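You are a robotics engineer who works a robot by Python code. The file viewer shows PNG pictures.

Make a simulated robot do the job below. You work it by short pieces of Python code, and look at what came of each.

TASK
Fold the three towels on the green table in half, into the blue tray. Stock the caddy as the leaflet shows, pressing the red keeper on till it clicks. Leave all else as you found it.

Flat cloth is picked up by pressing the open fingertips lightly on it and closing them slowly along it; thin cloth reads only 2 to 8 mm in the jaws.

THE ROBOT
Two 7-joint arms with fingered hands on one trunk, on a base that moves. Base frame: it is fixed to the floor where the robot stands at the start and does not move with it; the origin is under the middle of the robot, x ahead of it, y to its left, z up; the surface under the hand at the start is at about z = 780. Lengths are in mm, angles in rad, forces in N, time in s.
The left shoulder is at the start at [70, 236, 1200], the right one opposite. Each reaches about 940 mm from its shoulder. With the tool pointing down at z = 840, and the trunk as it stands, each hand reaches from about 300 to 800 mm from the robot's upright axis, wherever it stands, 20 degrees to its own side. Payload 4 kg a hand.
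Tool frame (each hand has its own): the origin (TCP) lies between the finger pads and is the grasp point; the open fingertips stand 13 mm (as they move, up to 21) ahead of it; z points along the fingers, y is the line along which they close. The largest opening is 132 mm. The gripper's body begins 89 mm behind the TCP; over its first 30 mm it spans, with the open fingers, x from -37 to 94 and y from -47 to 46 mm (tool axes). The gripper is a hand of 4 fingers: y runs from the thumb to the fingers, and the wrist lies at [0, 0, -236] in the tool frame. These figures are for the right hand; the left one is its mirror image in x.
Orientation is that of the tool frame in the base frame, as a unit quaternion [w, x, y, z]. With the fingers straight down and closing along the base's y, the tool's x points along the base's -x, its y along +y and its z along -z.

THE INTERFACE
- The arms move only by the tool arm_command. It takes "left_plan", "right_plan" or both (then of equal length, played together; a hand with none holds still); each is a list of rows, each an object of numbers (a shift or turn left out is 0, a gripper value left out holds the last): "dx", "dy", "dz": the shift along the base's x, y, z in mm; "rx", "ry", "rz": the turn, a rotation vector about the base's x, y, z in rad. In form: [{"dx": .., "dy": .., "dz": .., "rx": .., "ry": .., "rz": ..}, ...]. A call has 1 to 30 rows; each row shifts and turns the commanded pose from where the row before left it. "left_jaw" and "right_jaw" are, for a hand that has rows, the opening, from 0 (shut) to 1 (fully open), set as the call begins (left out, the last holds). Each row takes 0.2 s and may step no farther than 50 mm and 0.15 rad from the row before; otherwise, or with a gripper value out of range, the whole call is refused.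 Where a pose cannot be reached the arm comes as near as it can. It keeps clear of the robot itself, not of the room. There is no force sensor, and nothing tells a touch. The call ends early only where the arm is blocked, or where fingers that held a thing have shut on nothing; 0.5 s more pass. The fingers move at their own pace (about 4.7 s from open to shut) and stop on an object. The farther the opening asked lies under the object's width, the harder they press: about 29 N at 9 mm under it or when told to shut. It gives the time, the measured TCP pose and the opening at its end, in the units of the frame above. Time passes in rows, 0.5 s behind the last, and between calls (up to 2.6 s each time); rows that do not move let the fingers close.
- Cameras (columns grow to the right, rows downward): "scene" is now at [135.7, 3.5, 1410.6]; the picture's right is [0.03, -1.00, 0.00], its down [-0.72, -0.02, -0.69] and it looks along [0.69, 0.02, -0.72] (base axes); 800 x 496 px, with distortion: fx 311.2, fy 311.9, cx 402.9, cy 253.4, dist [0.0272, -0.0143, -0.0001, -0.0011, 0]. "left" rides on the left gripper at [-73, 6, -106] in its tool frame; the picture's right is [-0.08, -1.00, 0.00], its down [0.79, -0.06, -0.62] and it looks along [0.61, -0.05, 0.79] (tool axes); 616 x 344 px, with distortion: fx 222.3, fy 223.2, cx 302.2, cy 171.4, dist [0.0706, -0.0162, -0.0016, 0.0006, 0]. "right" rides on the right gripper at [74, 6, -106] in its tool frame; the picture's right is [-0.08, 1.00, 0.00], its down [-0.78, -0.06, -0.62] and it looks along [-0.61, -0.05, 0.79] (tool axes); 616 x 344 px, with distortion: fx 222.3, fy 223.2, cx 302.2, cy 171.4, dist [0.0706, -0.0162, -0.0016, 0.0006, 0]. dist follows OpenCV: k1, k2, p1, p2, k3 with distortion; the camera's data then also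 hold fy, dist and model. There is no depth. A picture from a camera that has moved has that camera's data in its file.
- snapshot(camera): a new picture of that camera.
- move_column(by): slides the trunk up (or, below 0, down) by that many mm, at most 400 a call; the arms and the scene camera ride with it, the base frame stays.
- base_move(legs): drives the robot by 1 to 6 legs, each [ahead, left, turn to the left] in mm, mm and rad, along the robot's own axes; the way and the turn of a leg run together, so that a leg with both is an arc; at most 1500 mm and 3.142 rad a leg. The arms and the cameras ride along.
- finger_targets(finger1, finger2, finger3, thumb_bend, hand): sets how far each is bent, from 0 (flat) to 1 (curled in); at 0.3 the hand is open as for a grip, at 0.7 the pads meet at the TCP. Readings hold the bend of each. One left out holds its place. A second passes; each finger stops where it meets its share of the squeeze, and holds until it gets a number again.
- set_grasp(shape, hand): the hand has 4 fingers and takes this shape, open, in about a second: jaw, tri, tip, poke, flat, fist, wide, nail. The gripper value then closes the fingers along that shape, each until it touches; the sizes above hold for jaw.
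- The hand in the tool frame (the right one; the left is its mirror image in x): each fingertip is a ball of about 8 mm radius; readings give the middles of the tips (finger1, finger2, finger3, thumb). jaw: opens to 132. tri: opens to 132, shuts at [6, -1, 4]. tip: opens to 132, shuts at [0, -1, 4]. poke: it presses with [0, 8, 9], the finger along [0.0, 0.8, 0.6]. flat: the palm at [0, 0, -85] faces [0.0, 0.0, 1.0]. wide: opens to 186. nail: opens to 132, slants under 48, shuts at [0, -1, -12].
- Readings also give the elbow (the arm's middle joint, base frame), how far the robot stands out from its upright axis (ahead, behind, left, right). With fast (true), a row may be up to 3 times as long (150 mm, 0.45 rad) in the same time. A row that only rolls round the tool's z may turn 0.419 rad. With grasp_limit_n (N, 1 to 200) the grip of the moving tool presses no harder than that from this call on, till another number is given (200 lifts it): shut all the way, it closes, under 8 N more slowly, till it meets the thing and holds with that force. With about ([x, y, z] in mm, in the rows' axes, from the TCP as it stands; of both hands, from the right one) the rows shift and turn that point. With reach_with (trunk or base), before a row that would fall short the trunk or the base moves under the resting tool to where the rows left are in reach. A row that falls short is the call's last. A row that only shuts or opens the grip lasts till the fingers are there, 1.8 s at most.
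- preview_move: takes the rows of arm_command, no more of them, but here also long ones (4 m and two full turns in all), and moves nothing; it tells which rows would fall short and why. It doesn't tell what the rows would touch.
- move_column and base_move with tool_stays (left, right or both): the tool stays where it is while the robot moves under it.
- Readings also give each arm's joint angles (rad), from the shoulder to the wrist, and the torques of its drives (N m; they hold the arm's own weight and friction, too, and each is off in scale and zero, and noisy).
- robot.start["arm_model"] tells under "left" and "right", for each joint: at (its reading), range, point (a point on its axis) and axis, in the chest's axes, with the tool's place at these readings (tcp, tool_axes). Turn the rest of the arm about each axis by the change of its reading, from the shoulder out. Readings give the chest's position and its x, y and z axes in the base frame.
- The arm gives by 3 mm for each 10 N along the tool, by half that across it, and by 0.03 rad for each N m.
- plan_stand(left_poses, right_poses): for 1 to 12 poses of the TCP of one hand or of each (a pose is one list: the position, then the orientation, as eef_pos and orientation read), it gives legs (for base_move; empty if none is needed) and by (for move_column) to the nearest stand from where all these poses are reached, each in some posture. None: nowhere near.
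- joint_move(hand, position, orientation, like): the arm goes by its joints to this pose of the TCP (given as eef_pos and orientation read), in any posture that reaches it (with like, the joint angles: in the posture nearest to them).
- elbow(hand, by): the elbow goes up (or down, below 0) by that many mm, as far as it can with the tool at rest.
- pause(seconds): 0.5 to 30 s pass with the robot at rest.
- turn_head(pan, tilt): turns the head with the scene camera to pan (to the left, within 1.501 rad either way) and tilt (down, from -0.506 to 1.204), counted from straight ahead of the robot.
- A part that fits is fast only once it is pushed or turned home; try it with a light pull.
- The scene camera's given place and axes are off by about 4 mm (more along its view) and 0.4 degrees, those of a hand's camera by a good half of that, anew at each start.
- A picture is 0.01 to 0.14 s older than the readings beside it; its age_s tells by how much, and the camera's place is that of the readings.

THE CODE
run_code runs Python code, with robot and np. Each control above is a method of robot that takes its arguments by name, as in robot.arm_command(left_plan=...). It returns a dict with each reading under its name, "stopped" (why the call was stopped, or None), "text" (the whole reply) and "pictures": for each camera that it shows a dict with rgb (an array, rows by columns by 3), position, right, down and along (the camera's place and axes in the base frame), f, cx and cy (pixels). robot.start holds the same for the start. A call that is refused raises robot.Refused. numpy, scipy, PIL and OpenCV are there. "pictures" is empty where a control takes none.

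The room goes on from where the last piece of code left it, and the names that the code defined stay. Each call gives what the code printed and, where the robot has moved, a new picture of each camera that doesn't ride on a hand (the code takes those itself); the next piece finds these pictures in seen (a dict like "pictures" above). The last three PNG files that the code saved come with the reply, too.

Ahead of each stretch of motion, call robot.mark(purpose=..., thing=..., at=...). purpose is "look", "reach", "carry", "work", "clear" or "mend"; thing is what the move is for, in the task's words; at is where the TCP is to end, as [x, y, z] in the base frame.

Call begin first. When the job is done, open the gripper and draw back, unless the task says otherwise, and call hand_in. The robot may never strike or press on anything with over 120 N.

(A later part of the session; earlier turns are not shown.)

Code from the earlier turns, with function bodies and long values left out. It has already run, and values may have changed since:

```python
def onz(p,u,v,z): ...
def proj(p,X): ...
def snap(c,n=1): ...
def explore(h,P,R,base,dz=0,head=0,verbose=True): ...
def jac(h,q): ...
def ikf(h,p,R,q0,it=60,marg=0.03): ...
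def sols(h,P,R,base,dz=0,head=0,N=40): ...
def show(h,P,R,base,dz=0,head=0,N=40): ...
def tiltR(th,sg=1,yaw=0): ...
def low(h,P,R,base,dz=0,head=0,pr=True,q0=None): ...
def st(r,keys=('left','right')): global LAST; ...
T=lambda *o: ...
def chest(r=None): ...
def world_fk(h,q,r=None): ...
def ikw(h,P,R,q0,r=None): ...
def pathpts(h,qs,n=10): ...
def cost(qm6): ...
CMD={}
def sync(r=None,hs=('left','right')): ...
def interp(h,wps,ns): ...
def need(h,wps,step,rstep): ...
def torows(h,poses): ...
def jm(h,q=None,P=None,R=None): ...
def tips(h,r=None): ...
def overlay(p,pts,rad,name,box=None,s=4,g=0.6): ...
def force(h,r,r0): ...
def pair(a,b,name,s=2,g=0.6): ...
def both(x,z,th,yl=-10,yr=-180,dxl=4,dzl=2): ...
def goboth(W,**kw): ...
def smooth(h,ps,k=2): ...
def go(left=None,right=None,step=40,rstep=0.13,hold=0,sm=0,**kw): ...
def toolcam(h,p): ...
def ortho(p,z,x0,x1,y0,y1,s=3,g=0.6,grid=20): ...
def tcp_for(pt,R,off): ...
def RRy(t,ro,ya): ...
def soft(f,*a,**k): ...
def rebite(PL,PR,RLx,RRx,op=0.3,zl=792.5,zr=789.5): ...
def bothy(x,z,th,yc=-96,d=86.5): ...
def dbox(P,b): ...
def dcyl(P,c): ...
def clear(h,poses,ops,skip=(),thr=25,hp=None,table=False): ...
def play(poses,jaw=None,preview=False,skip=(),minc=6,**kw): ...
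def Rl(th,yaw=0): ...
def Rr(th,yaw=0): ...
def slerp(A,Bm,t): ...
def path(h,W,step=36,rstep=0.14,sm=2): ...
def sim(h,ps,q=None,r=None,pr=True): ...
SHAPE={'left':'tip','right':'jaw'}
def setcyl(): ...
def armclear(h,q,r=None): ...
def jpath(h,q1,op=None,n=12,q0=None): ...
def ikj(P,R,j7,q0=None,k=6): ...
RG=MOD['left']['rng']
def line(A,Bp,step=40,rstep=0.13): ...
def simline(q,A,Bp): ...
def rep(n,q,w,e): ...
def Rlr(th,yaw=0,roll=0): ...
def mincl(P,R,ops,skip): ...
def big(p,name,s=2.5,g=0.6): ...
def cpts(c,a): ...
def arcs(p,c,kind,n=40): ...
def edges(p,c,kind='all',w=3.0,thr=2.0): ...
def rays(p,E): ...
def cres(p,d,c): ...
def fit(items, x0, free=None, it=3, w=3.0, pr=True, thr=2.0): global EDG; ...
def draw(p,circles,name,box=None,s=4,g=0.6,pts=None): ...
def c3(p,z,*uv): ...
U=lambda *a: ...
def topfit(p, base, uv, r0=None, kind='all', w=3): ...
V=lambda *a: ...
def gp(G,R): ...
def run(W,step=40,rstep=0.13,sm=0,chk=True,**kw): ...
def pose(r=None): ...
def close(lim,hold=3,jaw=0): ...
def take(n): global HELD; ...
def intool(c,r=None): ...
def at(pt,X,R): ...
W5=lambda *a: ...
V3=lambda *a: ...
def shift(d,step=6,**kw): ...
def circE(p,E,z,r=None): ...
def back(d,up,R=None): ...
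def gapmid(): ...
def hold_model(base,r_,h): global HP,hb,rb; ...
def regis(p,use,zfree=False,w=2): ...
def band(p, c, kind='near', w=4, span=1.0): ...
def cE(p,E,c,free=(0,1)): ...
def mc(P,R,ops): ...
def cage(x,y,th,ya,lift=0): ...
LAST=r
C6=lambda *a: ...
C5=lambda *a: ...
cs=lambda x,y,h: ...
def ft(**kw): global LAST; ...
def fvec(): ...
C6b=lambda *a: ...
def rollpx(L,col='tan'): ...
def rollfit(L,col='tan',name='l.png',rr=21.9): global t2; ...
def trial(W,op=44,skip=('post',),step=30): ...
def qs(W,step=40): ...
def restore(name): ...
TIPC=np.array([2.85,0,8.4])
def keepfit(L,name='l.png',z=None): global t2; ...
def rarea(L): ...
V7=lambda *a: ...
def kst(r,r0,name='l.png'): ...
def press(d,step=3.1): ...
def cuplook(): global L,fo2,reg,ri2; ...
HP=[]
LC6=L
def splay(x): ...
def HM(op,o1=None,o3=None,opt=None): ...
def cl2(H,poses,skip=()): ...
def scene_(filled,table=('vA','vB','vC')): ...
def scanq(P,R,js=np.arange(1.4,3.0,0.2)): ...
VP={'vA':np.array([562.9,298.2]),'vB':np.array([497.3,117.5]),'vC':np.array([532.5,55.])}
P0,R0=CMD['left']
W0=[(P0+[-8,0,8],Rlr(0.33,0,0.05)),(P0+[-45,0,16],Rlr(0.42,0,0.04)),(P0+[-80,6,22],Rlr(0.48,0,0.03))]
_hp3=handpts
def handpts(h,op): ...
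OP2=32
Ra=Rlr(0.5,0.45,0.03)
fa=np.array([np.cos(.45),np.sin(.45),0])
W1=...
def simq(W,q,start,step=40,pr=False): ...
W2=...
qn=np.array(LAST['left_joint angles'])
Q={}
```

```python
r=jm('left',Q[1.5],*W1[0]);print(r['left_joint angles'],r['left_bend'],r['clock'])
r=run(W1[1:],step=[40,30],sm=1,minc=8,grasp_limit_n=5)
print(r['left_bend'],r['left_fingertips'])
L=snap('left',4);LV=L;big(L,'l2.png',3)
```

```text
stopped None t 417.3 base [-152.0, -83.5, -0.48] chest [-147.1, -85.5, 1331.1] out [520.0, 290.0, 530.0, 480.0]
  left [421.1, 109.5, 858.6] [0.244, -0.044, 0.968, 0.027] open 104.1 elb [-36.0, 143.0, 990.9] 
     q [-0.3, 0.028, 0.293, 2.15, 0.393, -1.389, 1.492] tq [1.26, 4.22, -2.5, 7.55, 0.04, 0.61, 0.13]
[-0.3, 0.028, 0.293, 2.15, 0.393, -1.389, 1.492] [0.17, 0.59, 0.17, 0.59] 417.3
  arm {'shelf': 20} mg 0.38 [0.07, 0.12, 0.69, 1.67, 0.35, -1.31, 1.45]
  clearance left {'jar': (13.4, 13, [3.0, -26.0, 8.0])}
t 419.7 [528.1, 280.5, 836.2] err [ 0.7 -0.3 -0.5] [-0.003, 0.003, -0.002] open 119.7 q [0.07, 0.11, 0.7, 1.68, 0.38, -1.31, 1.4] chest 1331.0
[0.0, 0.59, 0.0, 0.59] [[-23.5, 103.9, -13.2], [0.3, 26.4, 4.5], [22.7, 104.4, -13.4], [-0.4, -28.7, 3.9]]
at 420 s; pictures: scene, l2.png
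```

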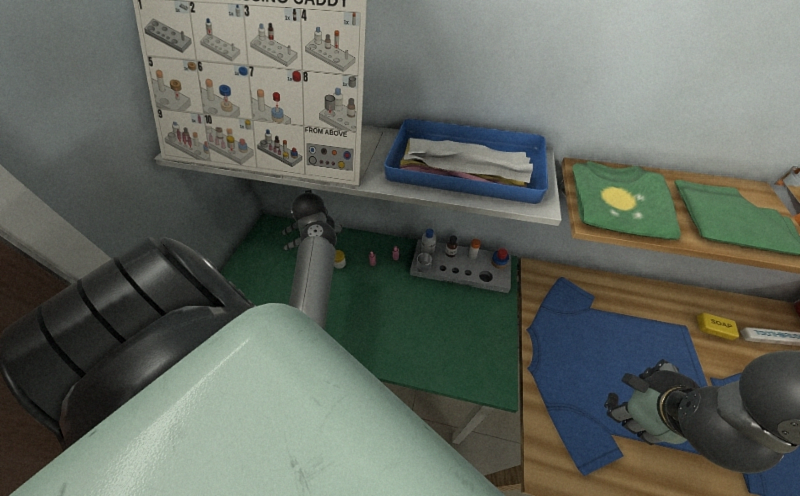

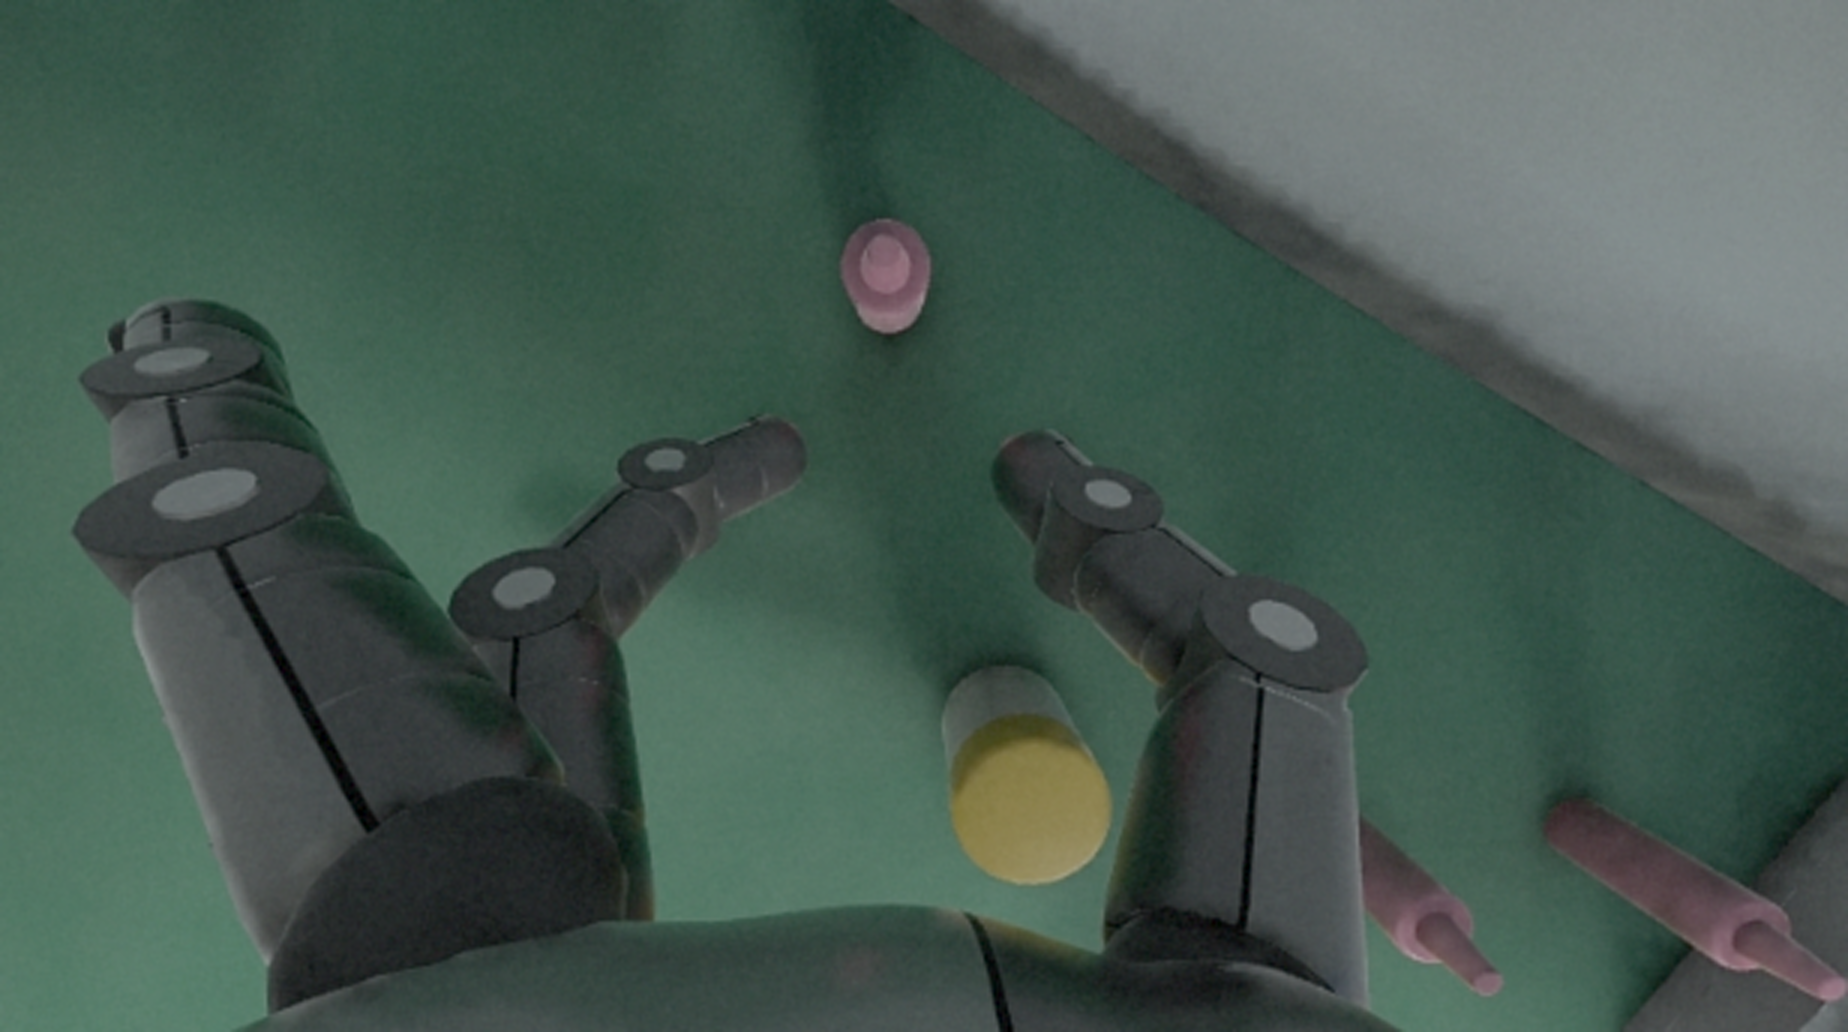

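```python
vs=fit([(L,lambda x:x,'far')],c3(L,821,*V3((841,268),(886,219),(931,268))),free=[0,1,3],w=2)
vf=fit([(L,lambda x:x,[(205-45,205+45)])],np.r_[vs[:2],780,9.0],free=[0,1],w=3)
YC=-0.2
Pv,_=at(TIPC+[0,YC,0],[vs[0],vs[1],814.7],Ra)
r=run([(Pv-12*fa+[0,0,4],Ra),(Pv+[-0.4,0.3,0.3],Ra)],step=[14,7],minc=5)
def vlook(g=None,name='l.png',n=3):
    # shoulder circle of the vial between the tips
    global L,vs
    L=snap('left',n);P,R=pose()
    g=vs if g is None else g
    vs=fit([(L,lambda x:x,'all')],g,free=[0,1],w=2.5)
    print('axis at tip height, in tool',(intool(np.r_[vs[:2],(P+R@TIPC)[2]])-TIPC).round(1),'px',proj(L,vs[:3]).round(2))
    draw(L,[vs],name,box=(240,110,360,200),s=11,pts=proj(L,tips('left')))
vlook()
```

```text
[561.6, 304.2, 821.0, 9.0] n 20 med 0.07
[561.6, 304.4, 780.0, 9.0] n 10 med 0.03
t 421.2 [560.0, 303.6, 823.0] err [ 0.1 -0.1 -0.7] [-0.003, 0.003, -0.002] open 119.7 q [0.17, 0.16, 0.76, 1.52, 0.32, -1.24, 1.38] chest 1331.0
[560.9, 304.5, 821.0, 9.0] n 38 med 0.19
axis at tip height, in tool [ 0.3  0.2 -0.1] px [300.9 155.8]
at 421 s; pictures: scene, l.png
```

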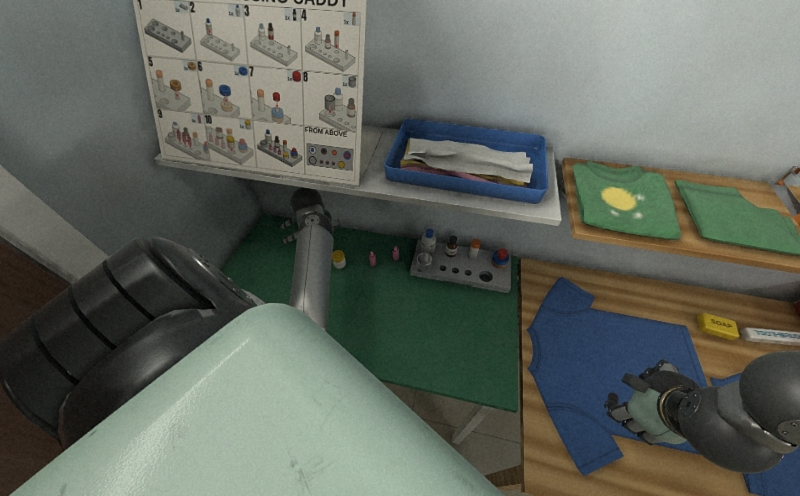

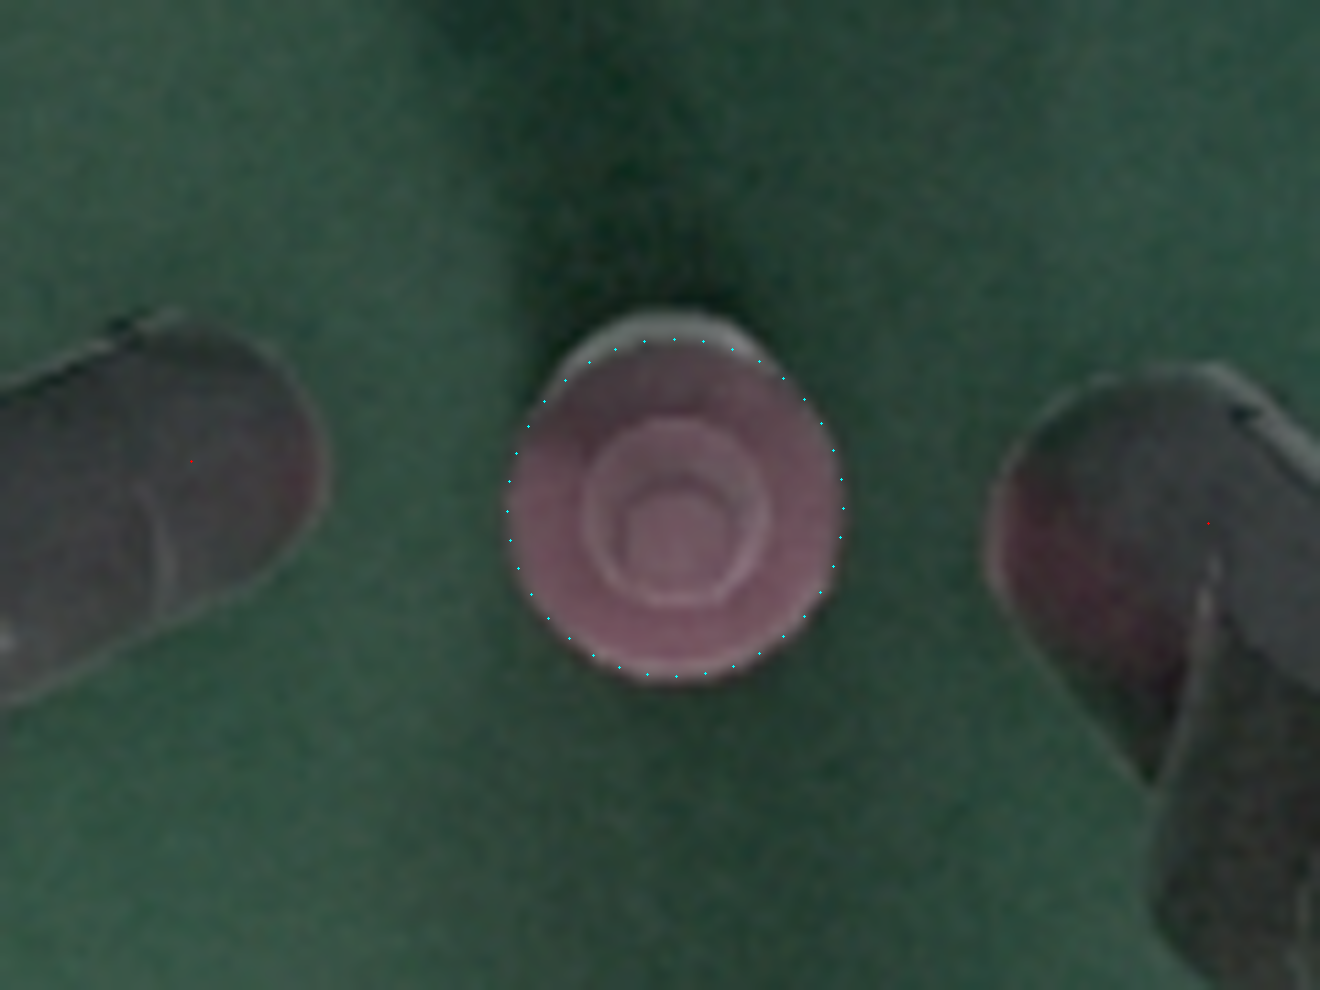

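```python
r=ft(finger2=0.70,thumb_bend=0.665)
r=run([(CMD['left'][0],None)],hold=2,minc=5);print(r['left_bend'],r['left_fingertips'])
vlook()
```

```text
t 422.4 open 110.0 [0.0, 0.62, 0.0, 0.65] [[-23.5, 103.9, -13.2], [-0.1, 20.7, 6.3], [22.7, 104.4, -13.4], [-0.9, -18.1, 3.9]] None
t 423.2 [559.7, 303.3, 823.0] err [-0.2 -0.4 -0.7] [-0.004, 0.003, 0.0] open 108.4 q [0.17, 0.16, 0.76, 1.52, 0.32, -1.24, 1.38] chest 1331.0
[0.0, 0.64, 0.0, 0.66] [[-23.5, 103.9, -13.2], [0.0, 17.9, 6.2], [22.7, 104.4, -13.4], [0.6, -16.5, 3.8]]
[560.2, 306.6, 821.0, 9.0] n 39 med 0.24
axis at tip height, in tool [-0.3  2.5  0.3] px [297.1 154.5]
at 423 s; pictures: scene, l.png
```

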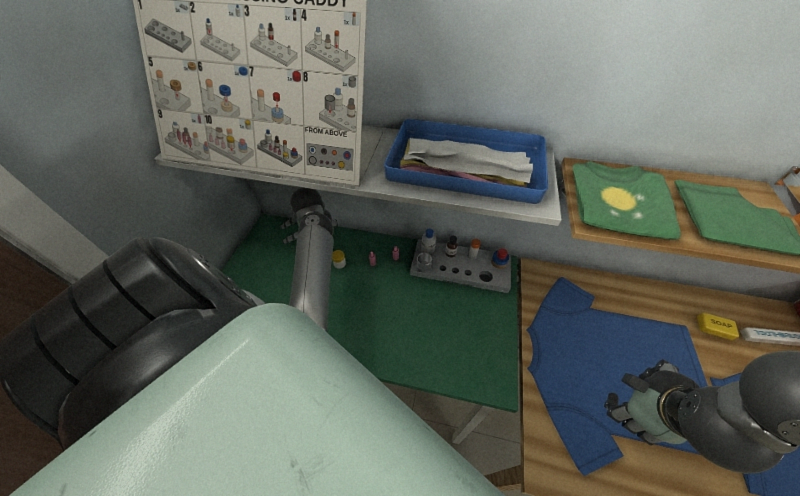

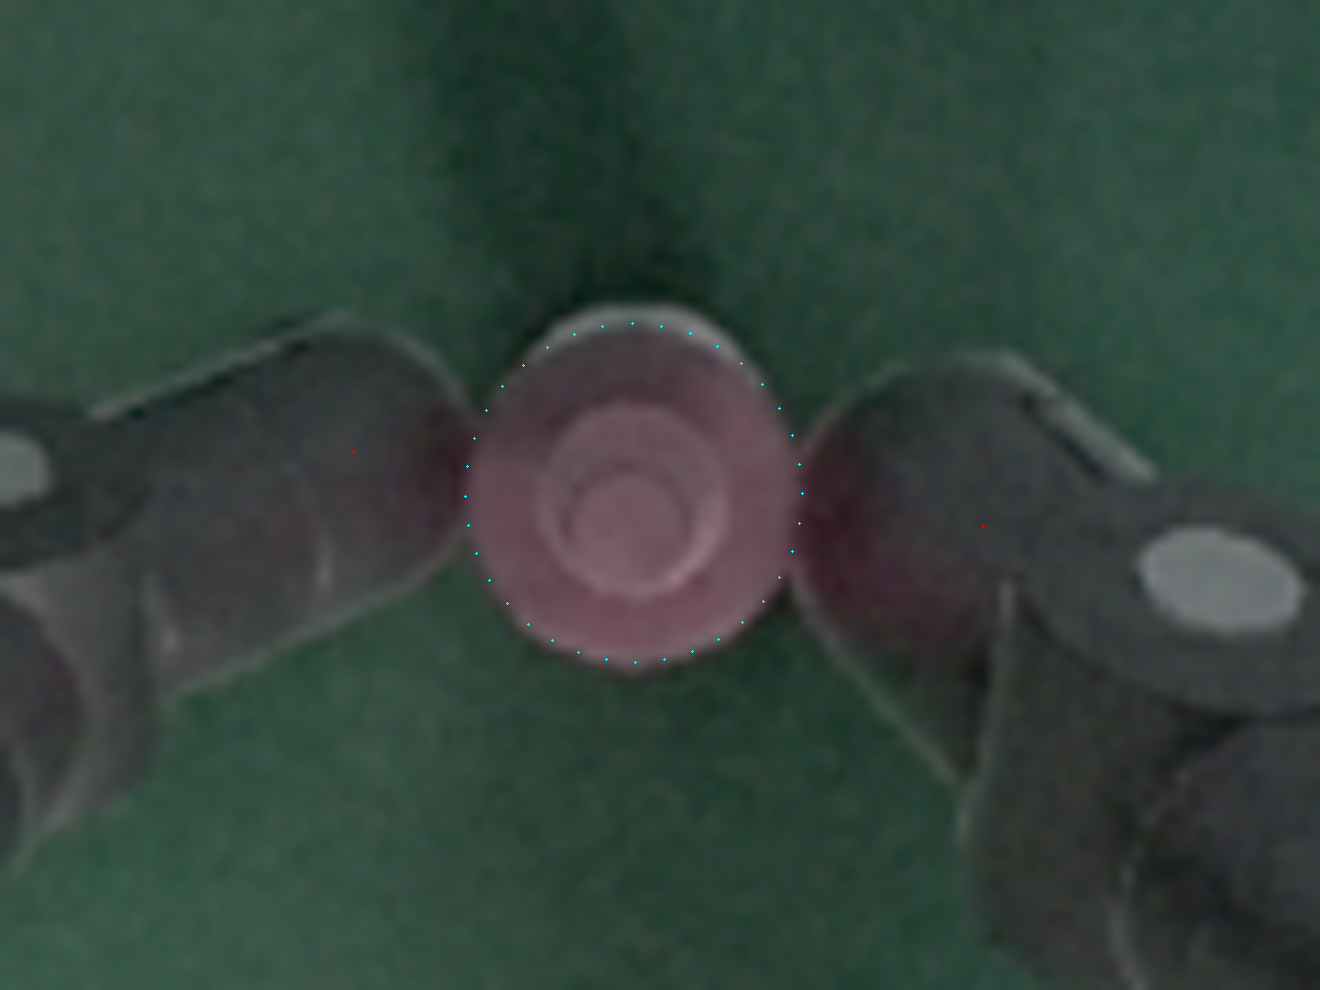

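```python
vst=intool(vs);vft=intool(np.r_[vs[:2],780]);hold_model(np.r_[vs[:2],780],9,42);OP2=16
robot.mark(purpose='carry',thing='pink vial',at=[506,-89,830])
P0=CMD['left'][0]
W=[(P0+[0,0,0.3],Ra),(P0+[-1,0,6],Ra),at(vft,[535,300,789],Ra),at(vft,[465,292,790],Ra),at(vft,[412,240,790],Rlr(0.5,0.4,0.03))]
r=run(W,step=[6,6,16,26,28],sm=0,minc=5);print(r['left_bend'],r['left_fingertips'])
def vheld(name='l.png',n=3):
    P,R=pose();vlook(np.r_[P+R@vst,9.0],name,n);print('moved in tool',(intool(vs)-vst).round(1))
vheld()
```

```text
t 426.3 [411.8, 237.2, 833.4] err [0.6 0.6 0.4] [-0.002, 0.002, 0.004] open 107.2 q [-0.2, -0.12, 0.67, 2.05, 0.37, -1.31, 1.4] chest 1331.6
[0.0, 0.64, 0.0, 0.66] [[-23.5, 103.9, -13.2], [-0.1, 17.0, 6.5], [22.7, 104.4, -13.4], [0.2, -15.6, 3.4]]
[412.3, 240.6, 831.4, 9.0] n 40 med 0.25
axis at tip height, in tool [-0.2  2.6  0.2] px [296.6 153.9]
moved in tool [ 0.1  0.2 -0. ]
at 426 s; pictures: scene, l.png
```

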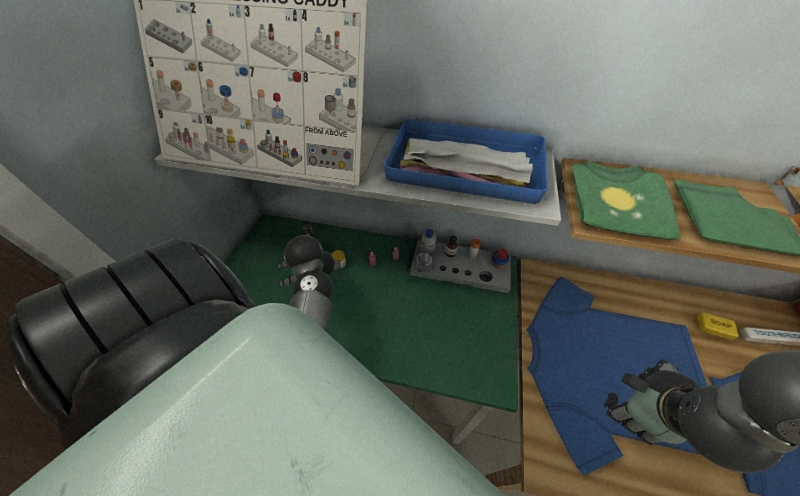

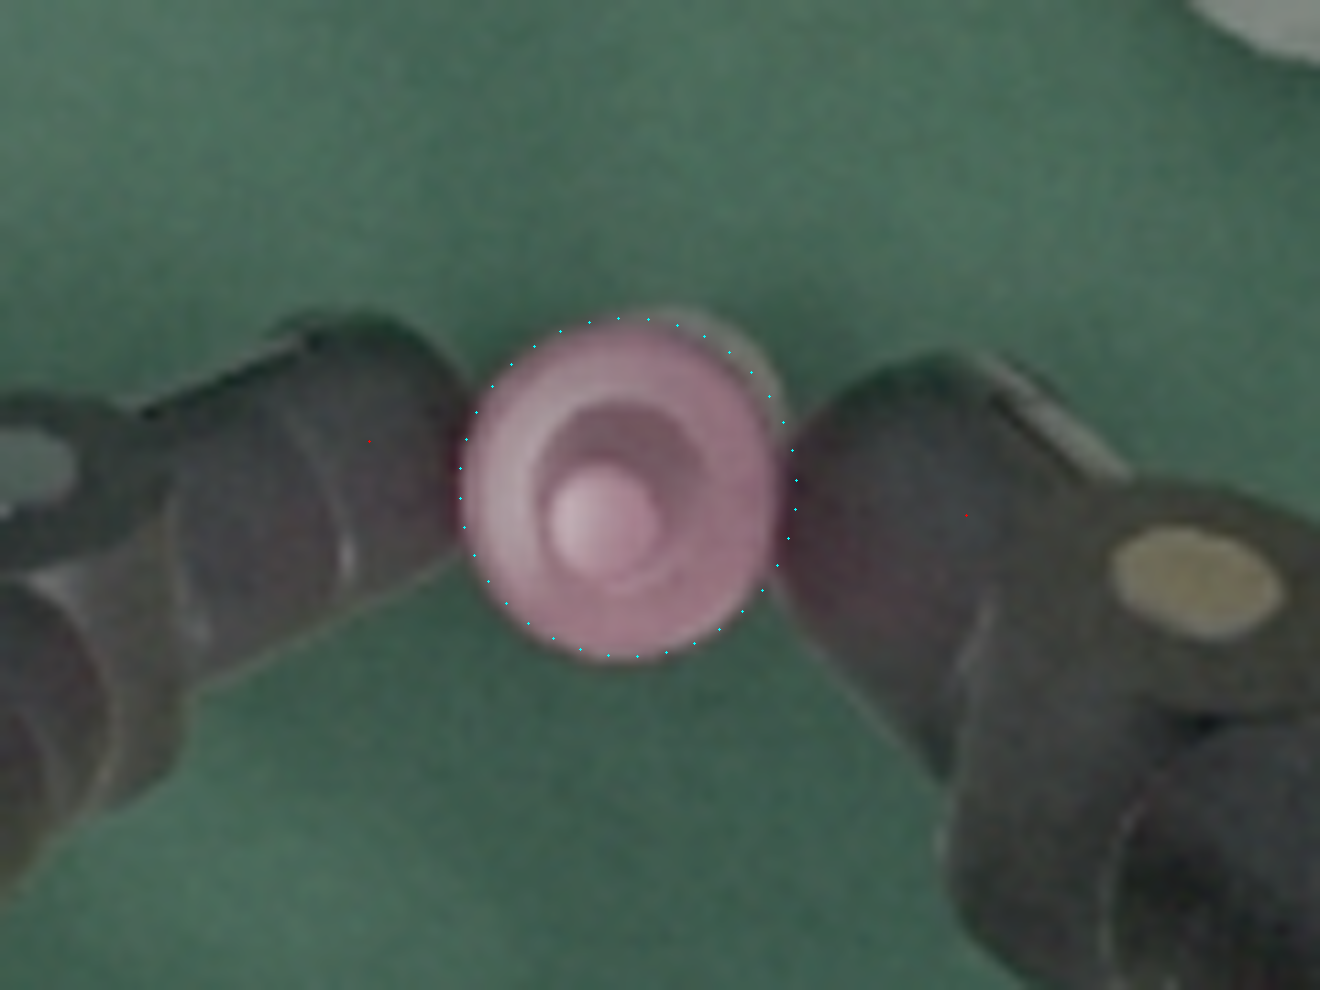

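```python
def vgeom(L,g=None,arc=(-75,10),pr=True,name='l.png'):
    # foot, shoulder and tip of the held vial, in the base frame
    global vf,vs,vt
    P,R=pose();yaw=np.degrees(np.arctan2(R[1,2],R[0,2]))
    a=L['rgb'].astype(float)
    vs=fit([(L,lambda x:x,[(yaw+20,yaw+60),(yaw+120,yaw+240)])],np.r_[P+R@vst,9.0],free=[0,1],w=2,pr=False)
    vt=fit([(L,lambda x:x,'all')],np.r_[P+R@vtt,2.6],free=[0,1],w=1.5,thr=1,pr=False)
    vf=fit([(L,lambda x:x,[(yaw+arc[0],yaw+arc[1])])],np.r_[P+R@vft,9.0],free=[0,1],w=1.5,thr=1,pr=False)
    print('foot',vf[:3].round(1),'shoulder',vs[:3].round(1),'tip',vt[:3].round(1),'lean',((vt[:2]-vf[:2])/58).round(3),'foot by top',(vs[:2]+(vs[:2]-vt[:2])*41/17).round(1))
V11=lambda *a:[((u+.5)/11-.5+240,(v+.5)/11-.5+110) for u,v in a]
P,R=pose();zf=(P+R@vft)[2]
vtt=intool(onz(L,*V11((603,520))[0],zf+58));vft=intool(c3(L,zf,*V11((640,304),(740,335),(790,420)))[:3]) if 0 else vft+np.array([0,-2,0])
vgeom(L);draw(L,[vf,vs,vt],'l.png',box=(240,110,360,200),s=11)
```

```text
foot [413.  238.9 790.3] shoulder [412.1 240.6 831.4] tip [411.9 241.4 848.4] lean [-0.  0.] foot by top [412.6 238.8]
at 426 s; pictures: l.png
```

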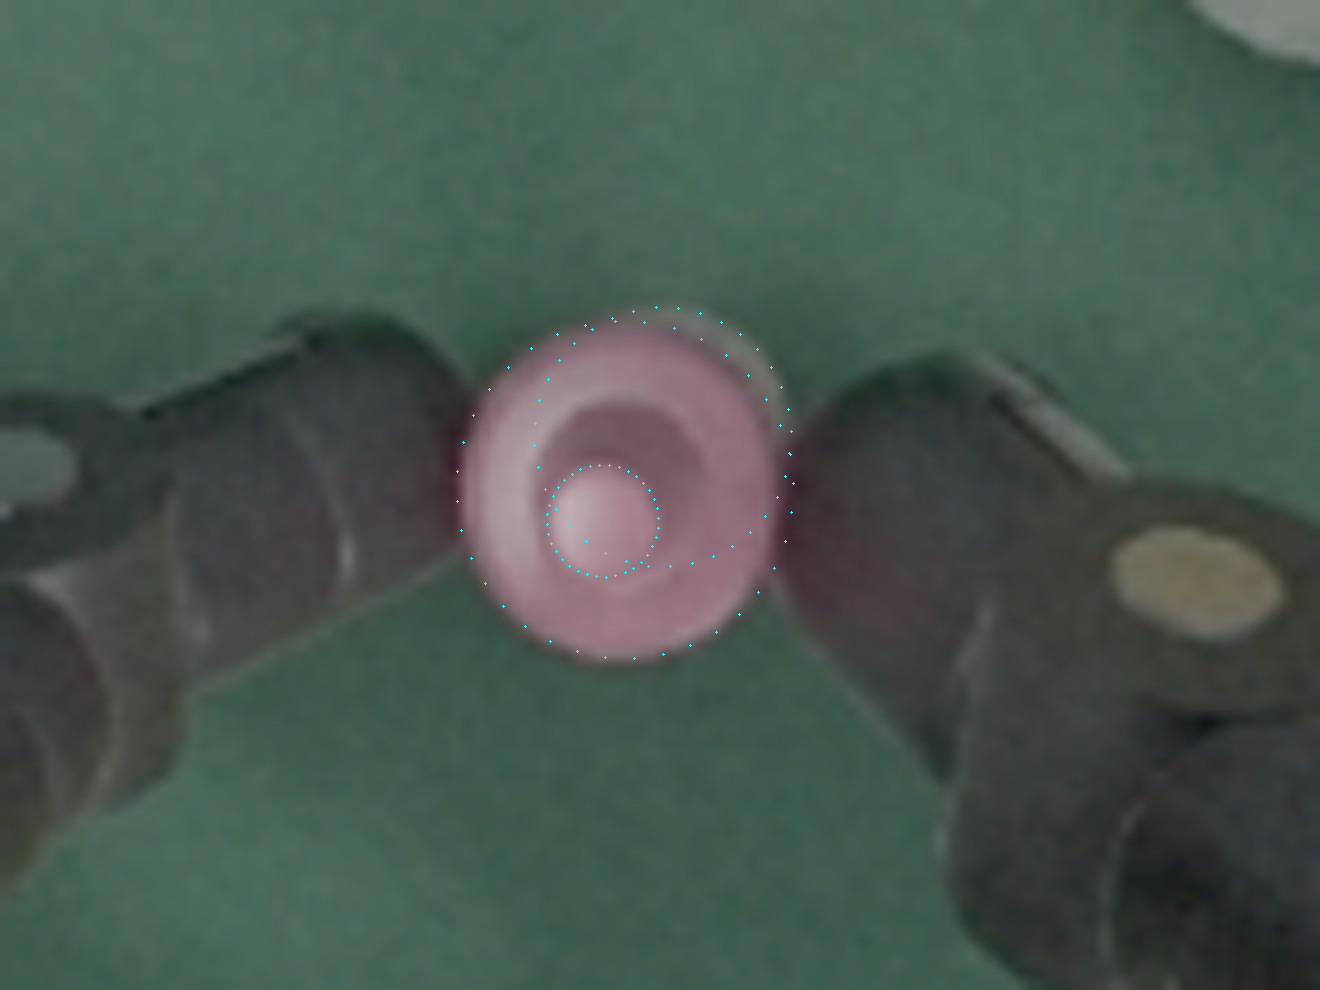

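```python
vft=intool(vf);vst=intool(vs);vtt=intool(vt)
Rd=Rlr(0.5,0.68,0.08)
W=[at(vft,[412,130,791],Rlr(0.5,0.3,0.05)),at(vft,[416,10,792],Rlr(0.5,0.35,0.07)),at(vft,[440,-100,808],Rlr(0.5,0.6,0.08)),at(vft,[472,-98,813],Rd),at(vft,[506,-89,810.5],Rd)]
print(simq(W,np.array(LAST['left_joint angles']),CMD['left']),clear('left',path('left',W,30,0.13,0),[16],(),thr=20))
```

```text
({'shelf': 12}, np.float64(0.09), np.float64(0.2), [0.56, 0.39, -0.89, 1.41, 0.9, -1.83, 2.47]) {'caddy': (5.3, 16, [19.0, -5.0, 36.0]), 'shelf': (16.7, 14, [0.0, 0.0, -236.0])}
at 426 s; pictures: none, as the robot has not moved
```

```python
r=run(W,step=[34,34,30,18,14],sm=1,minc=2);print(r['left_bend'],r['left_fingertips'],r['left_elbow'])
L=snap('left',4);vgeom(L)
reg=regis(L,{'v2':'all','v3':'all'},zfree=True,w=4);print(reg['v1'])
draw(L,[vf,vt,reg['v1'],reg['v2']],'l.png',box=(240,110,380,210),s=11);big(L,'l2.png',3)
```

```text
arm {'shelf': 12} mg 0.09 [0.56, 0.39, -0.89, 1.41, 0.89, -1.83, 2.48]
  clearance left {'caddy': (5.3, 50, [19.0, -5.0, 36.0])}
t 430.1 [507.0, -93.2, 852.8] err [ 0.5 -0.4 -0.6] [0.002, 0.001, -0.0] open 107.6 q [0.55, 0.41, -0.88, 1.44, 0.85, -1.84, 2.51] chest 1331.6
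[0.0, 0.65, 0.0, 0.66] [[-23.5, 103.9, -13.2], [-0.3, 14.8, 6.8], [22.7, 104.4, -13.4], [-0.1, -16.5, 3.3]] [241.0, 108.0, 1062.3]
foot [504.  -88.7 809.9] shoulder [506.6 -91.1 851. ] tip [507.1 -89.4 868. ] lean [ 0.1 -0. ] foot by top [505.5 -95. ]
[-1.8, 3.2, 10.7] n 75 med 0.66
[506.1 -86.2 815.7  10. ]
at 430 s; pictures: scene, l.png, l2.png
```

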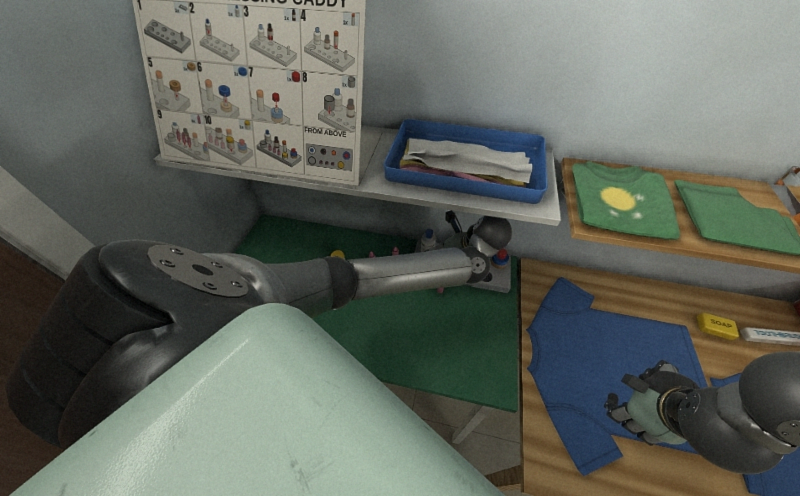

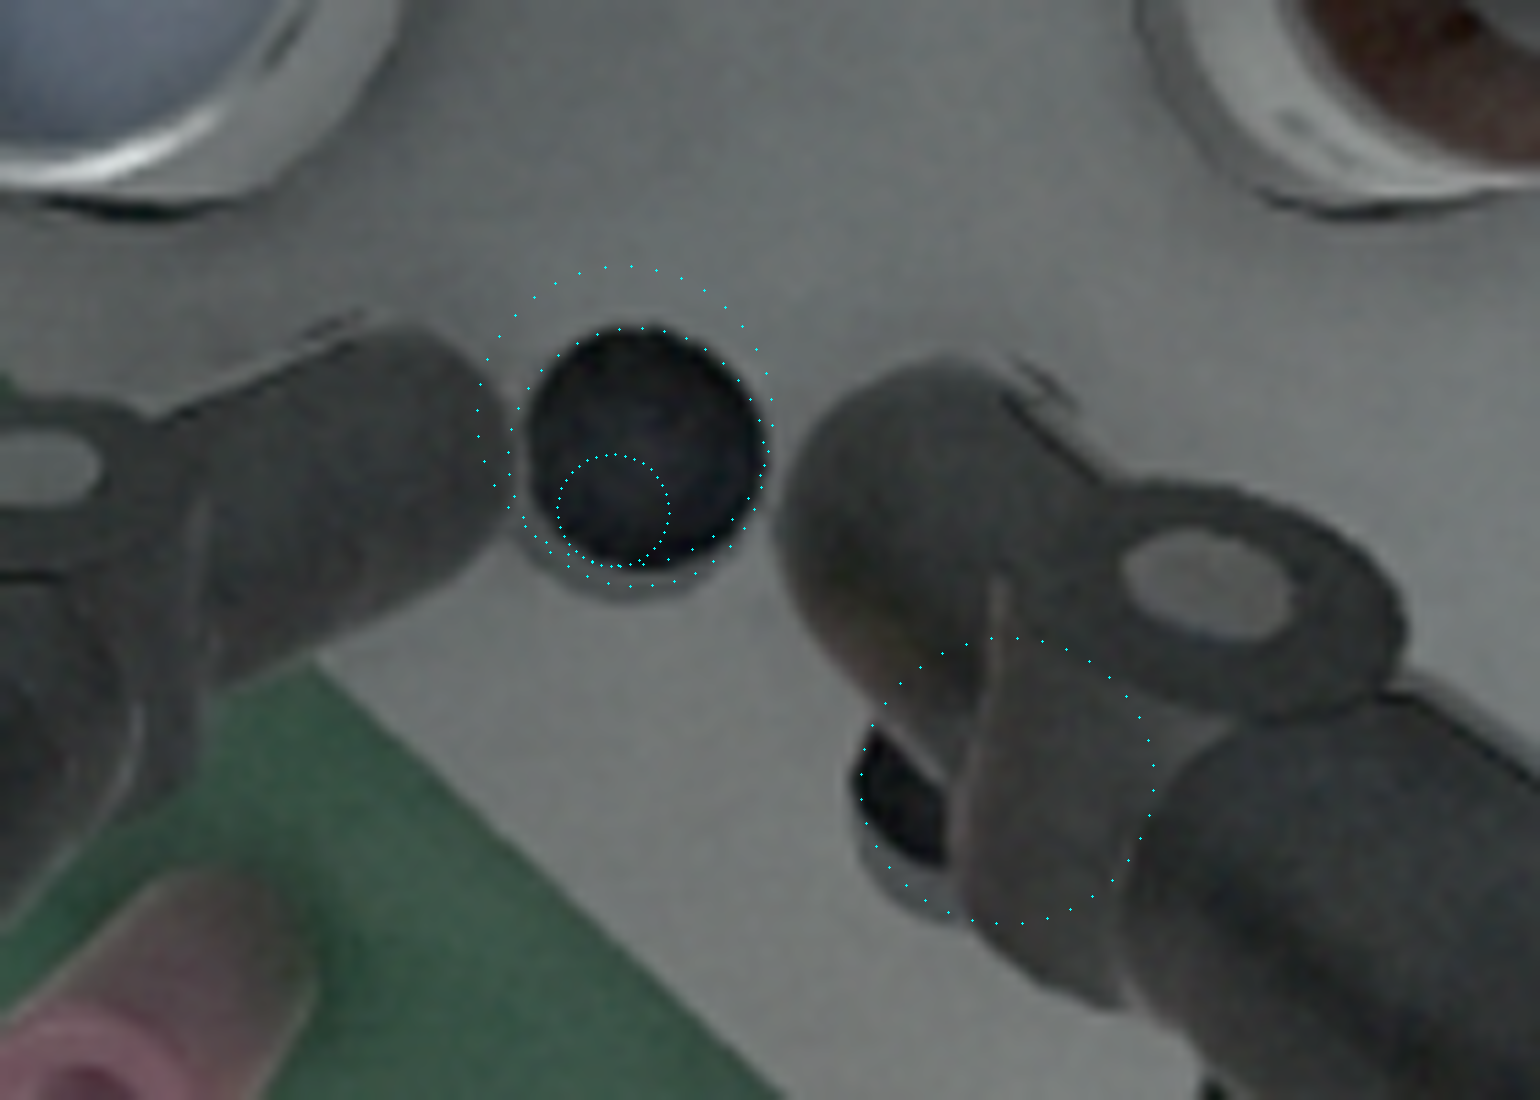

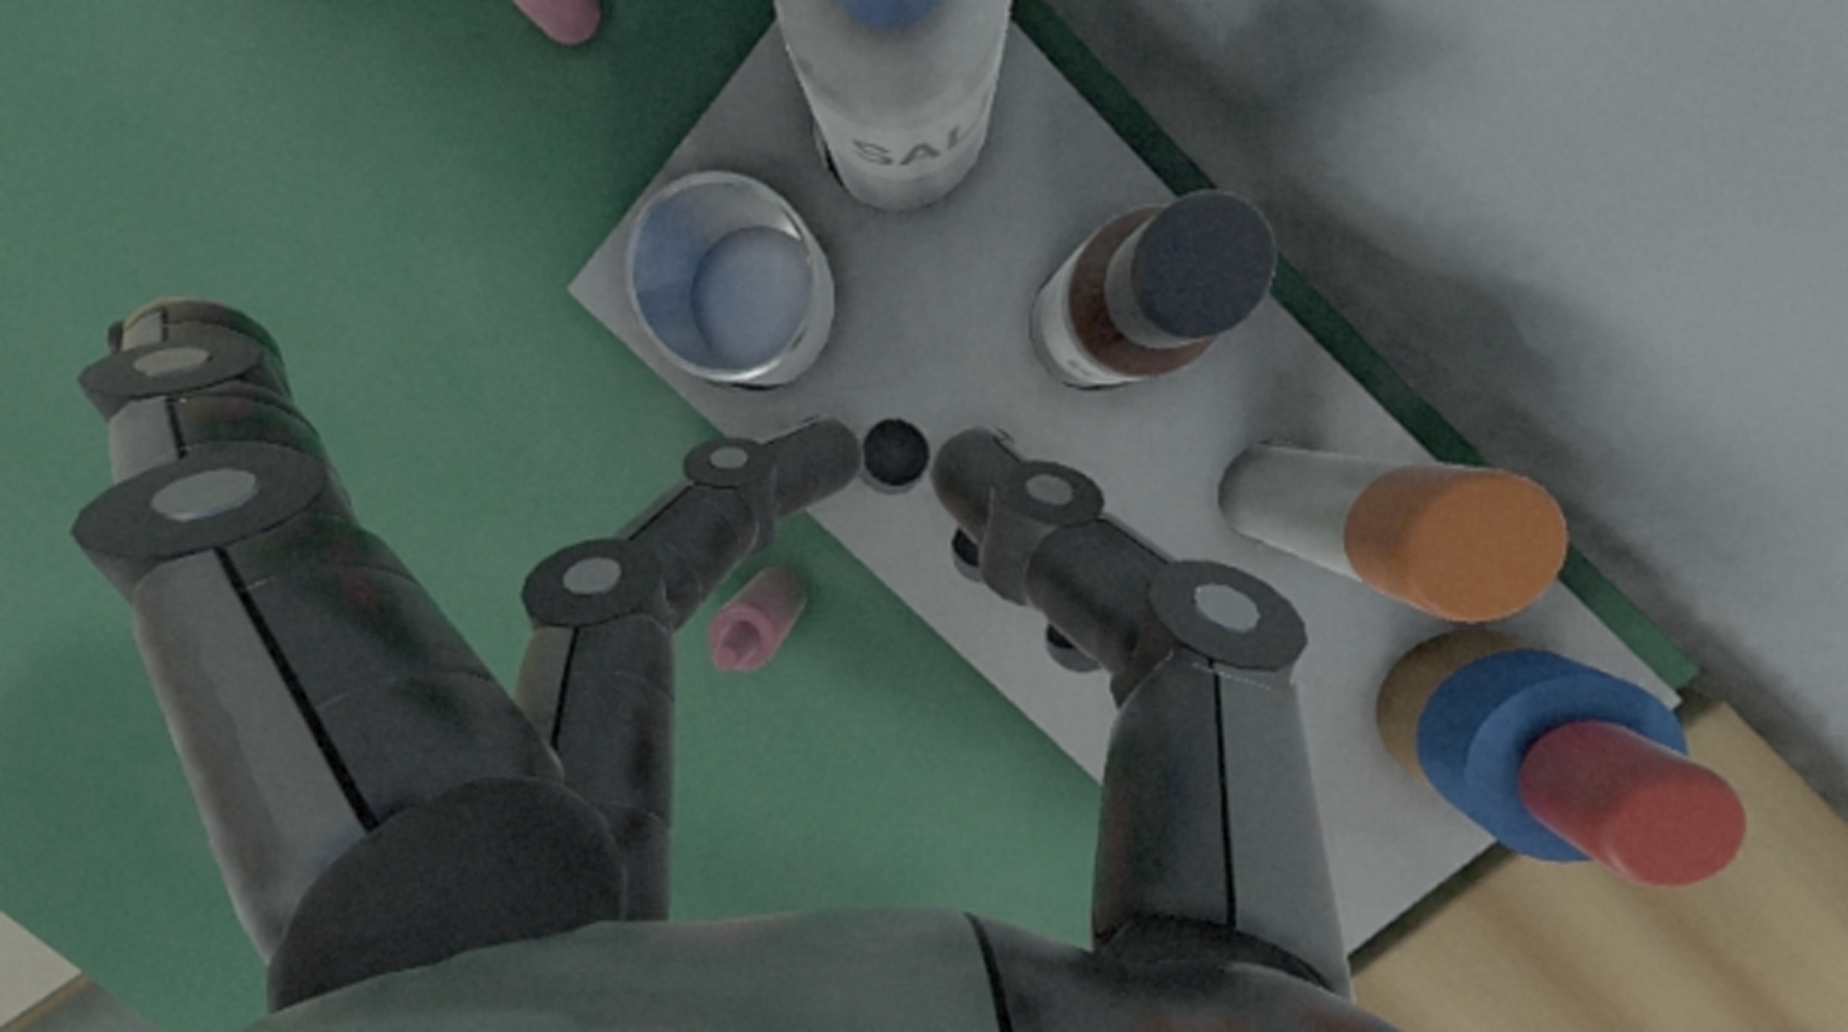

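```python
HP=[];LD=L
h1=fit([(L,lambda x:x,'all')],c3(L,805,*V11((510,470),(640,325),(770,450),(630,606))),free=[0,1,3],w=2)
nf=fit([(L,lambda x:x,'near')],np.r_[onz(L,*V3((777,596))[0],780),9],free=[0,1],w=3)
ns_=topfit(L,nf,V3((708,635),(735,671),(772,635),(745,600)),kind='far')
nt=onz(L,*V3((731,655))[0],838);print(nt)
for u in [(570,290),(800,512),(1095,780)]:print(onz(L,*V3(u)[0],805).round(1))
draw(L,[nf,ns_,h1],'l.png',box=(215,130,325,235),s=11)
# side view of the other vials for their true shape
draw(LC6,[],'l2.png',box=(0,70,210,190),s=9)
```

```text
[504.4, -88.7, 805.0, 8.7] n 40 med 0.12
[444.1, -91.5, 780.0, 9.0] n 20 med 0.20
  guess [444.1 -91.2 819.    8.9] top [444.2 -92.  821.8] r 8.1 h 41.8
[448.2 -92.3 838. ]
[477.9  -0.6 805. ]
[475.1 -80.7 805. ]
[ 475.3 -191.3  805. ]
at 430 s; pictures: l.png, l2.png
```

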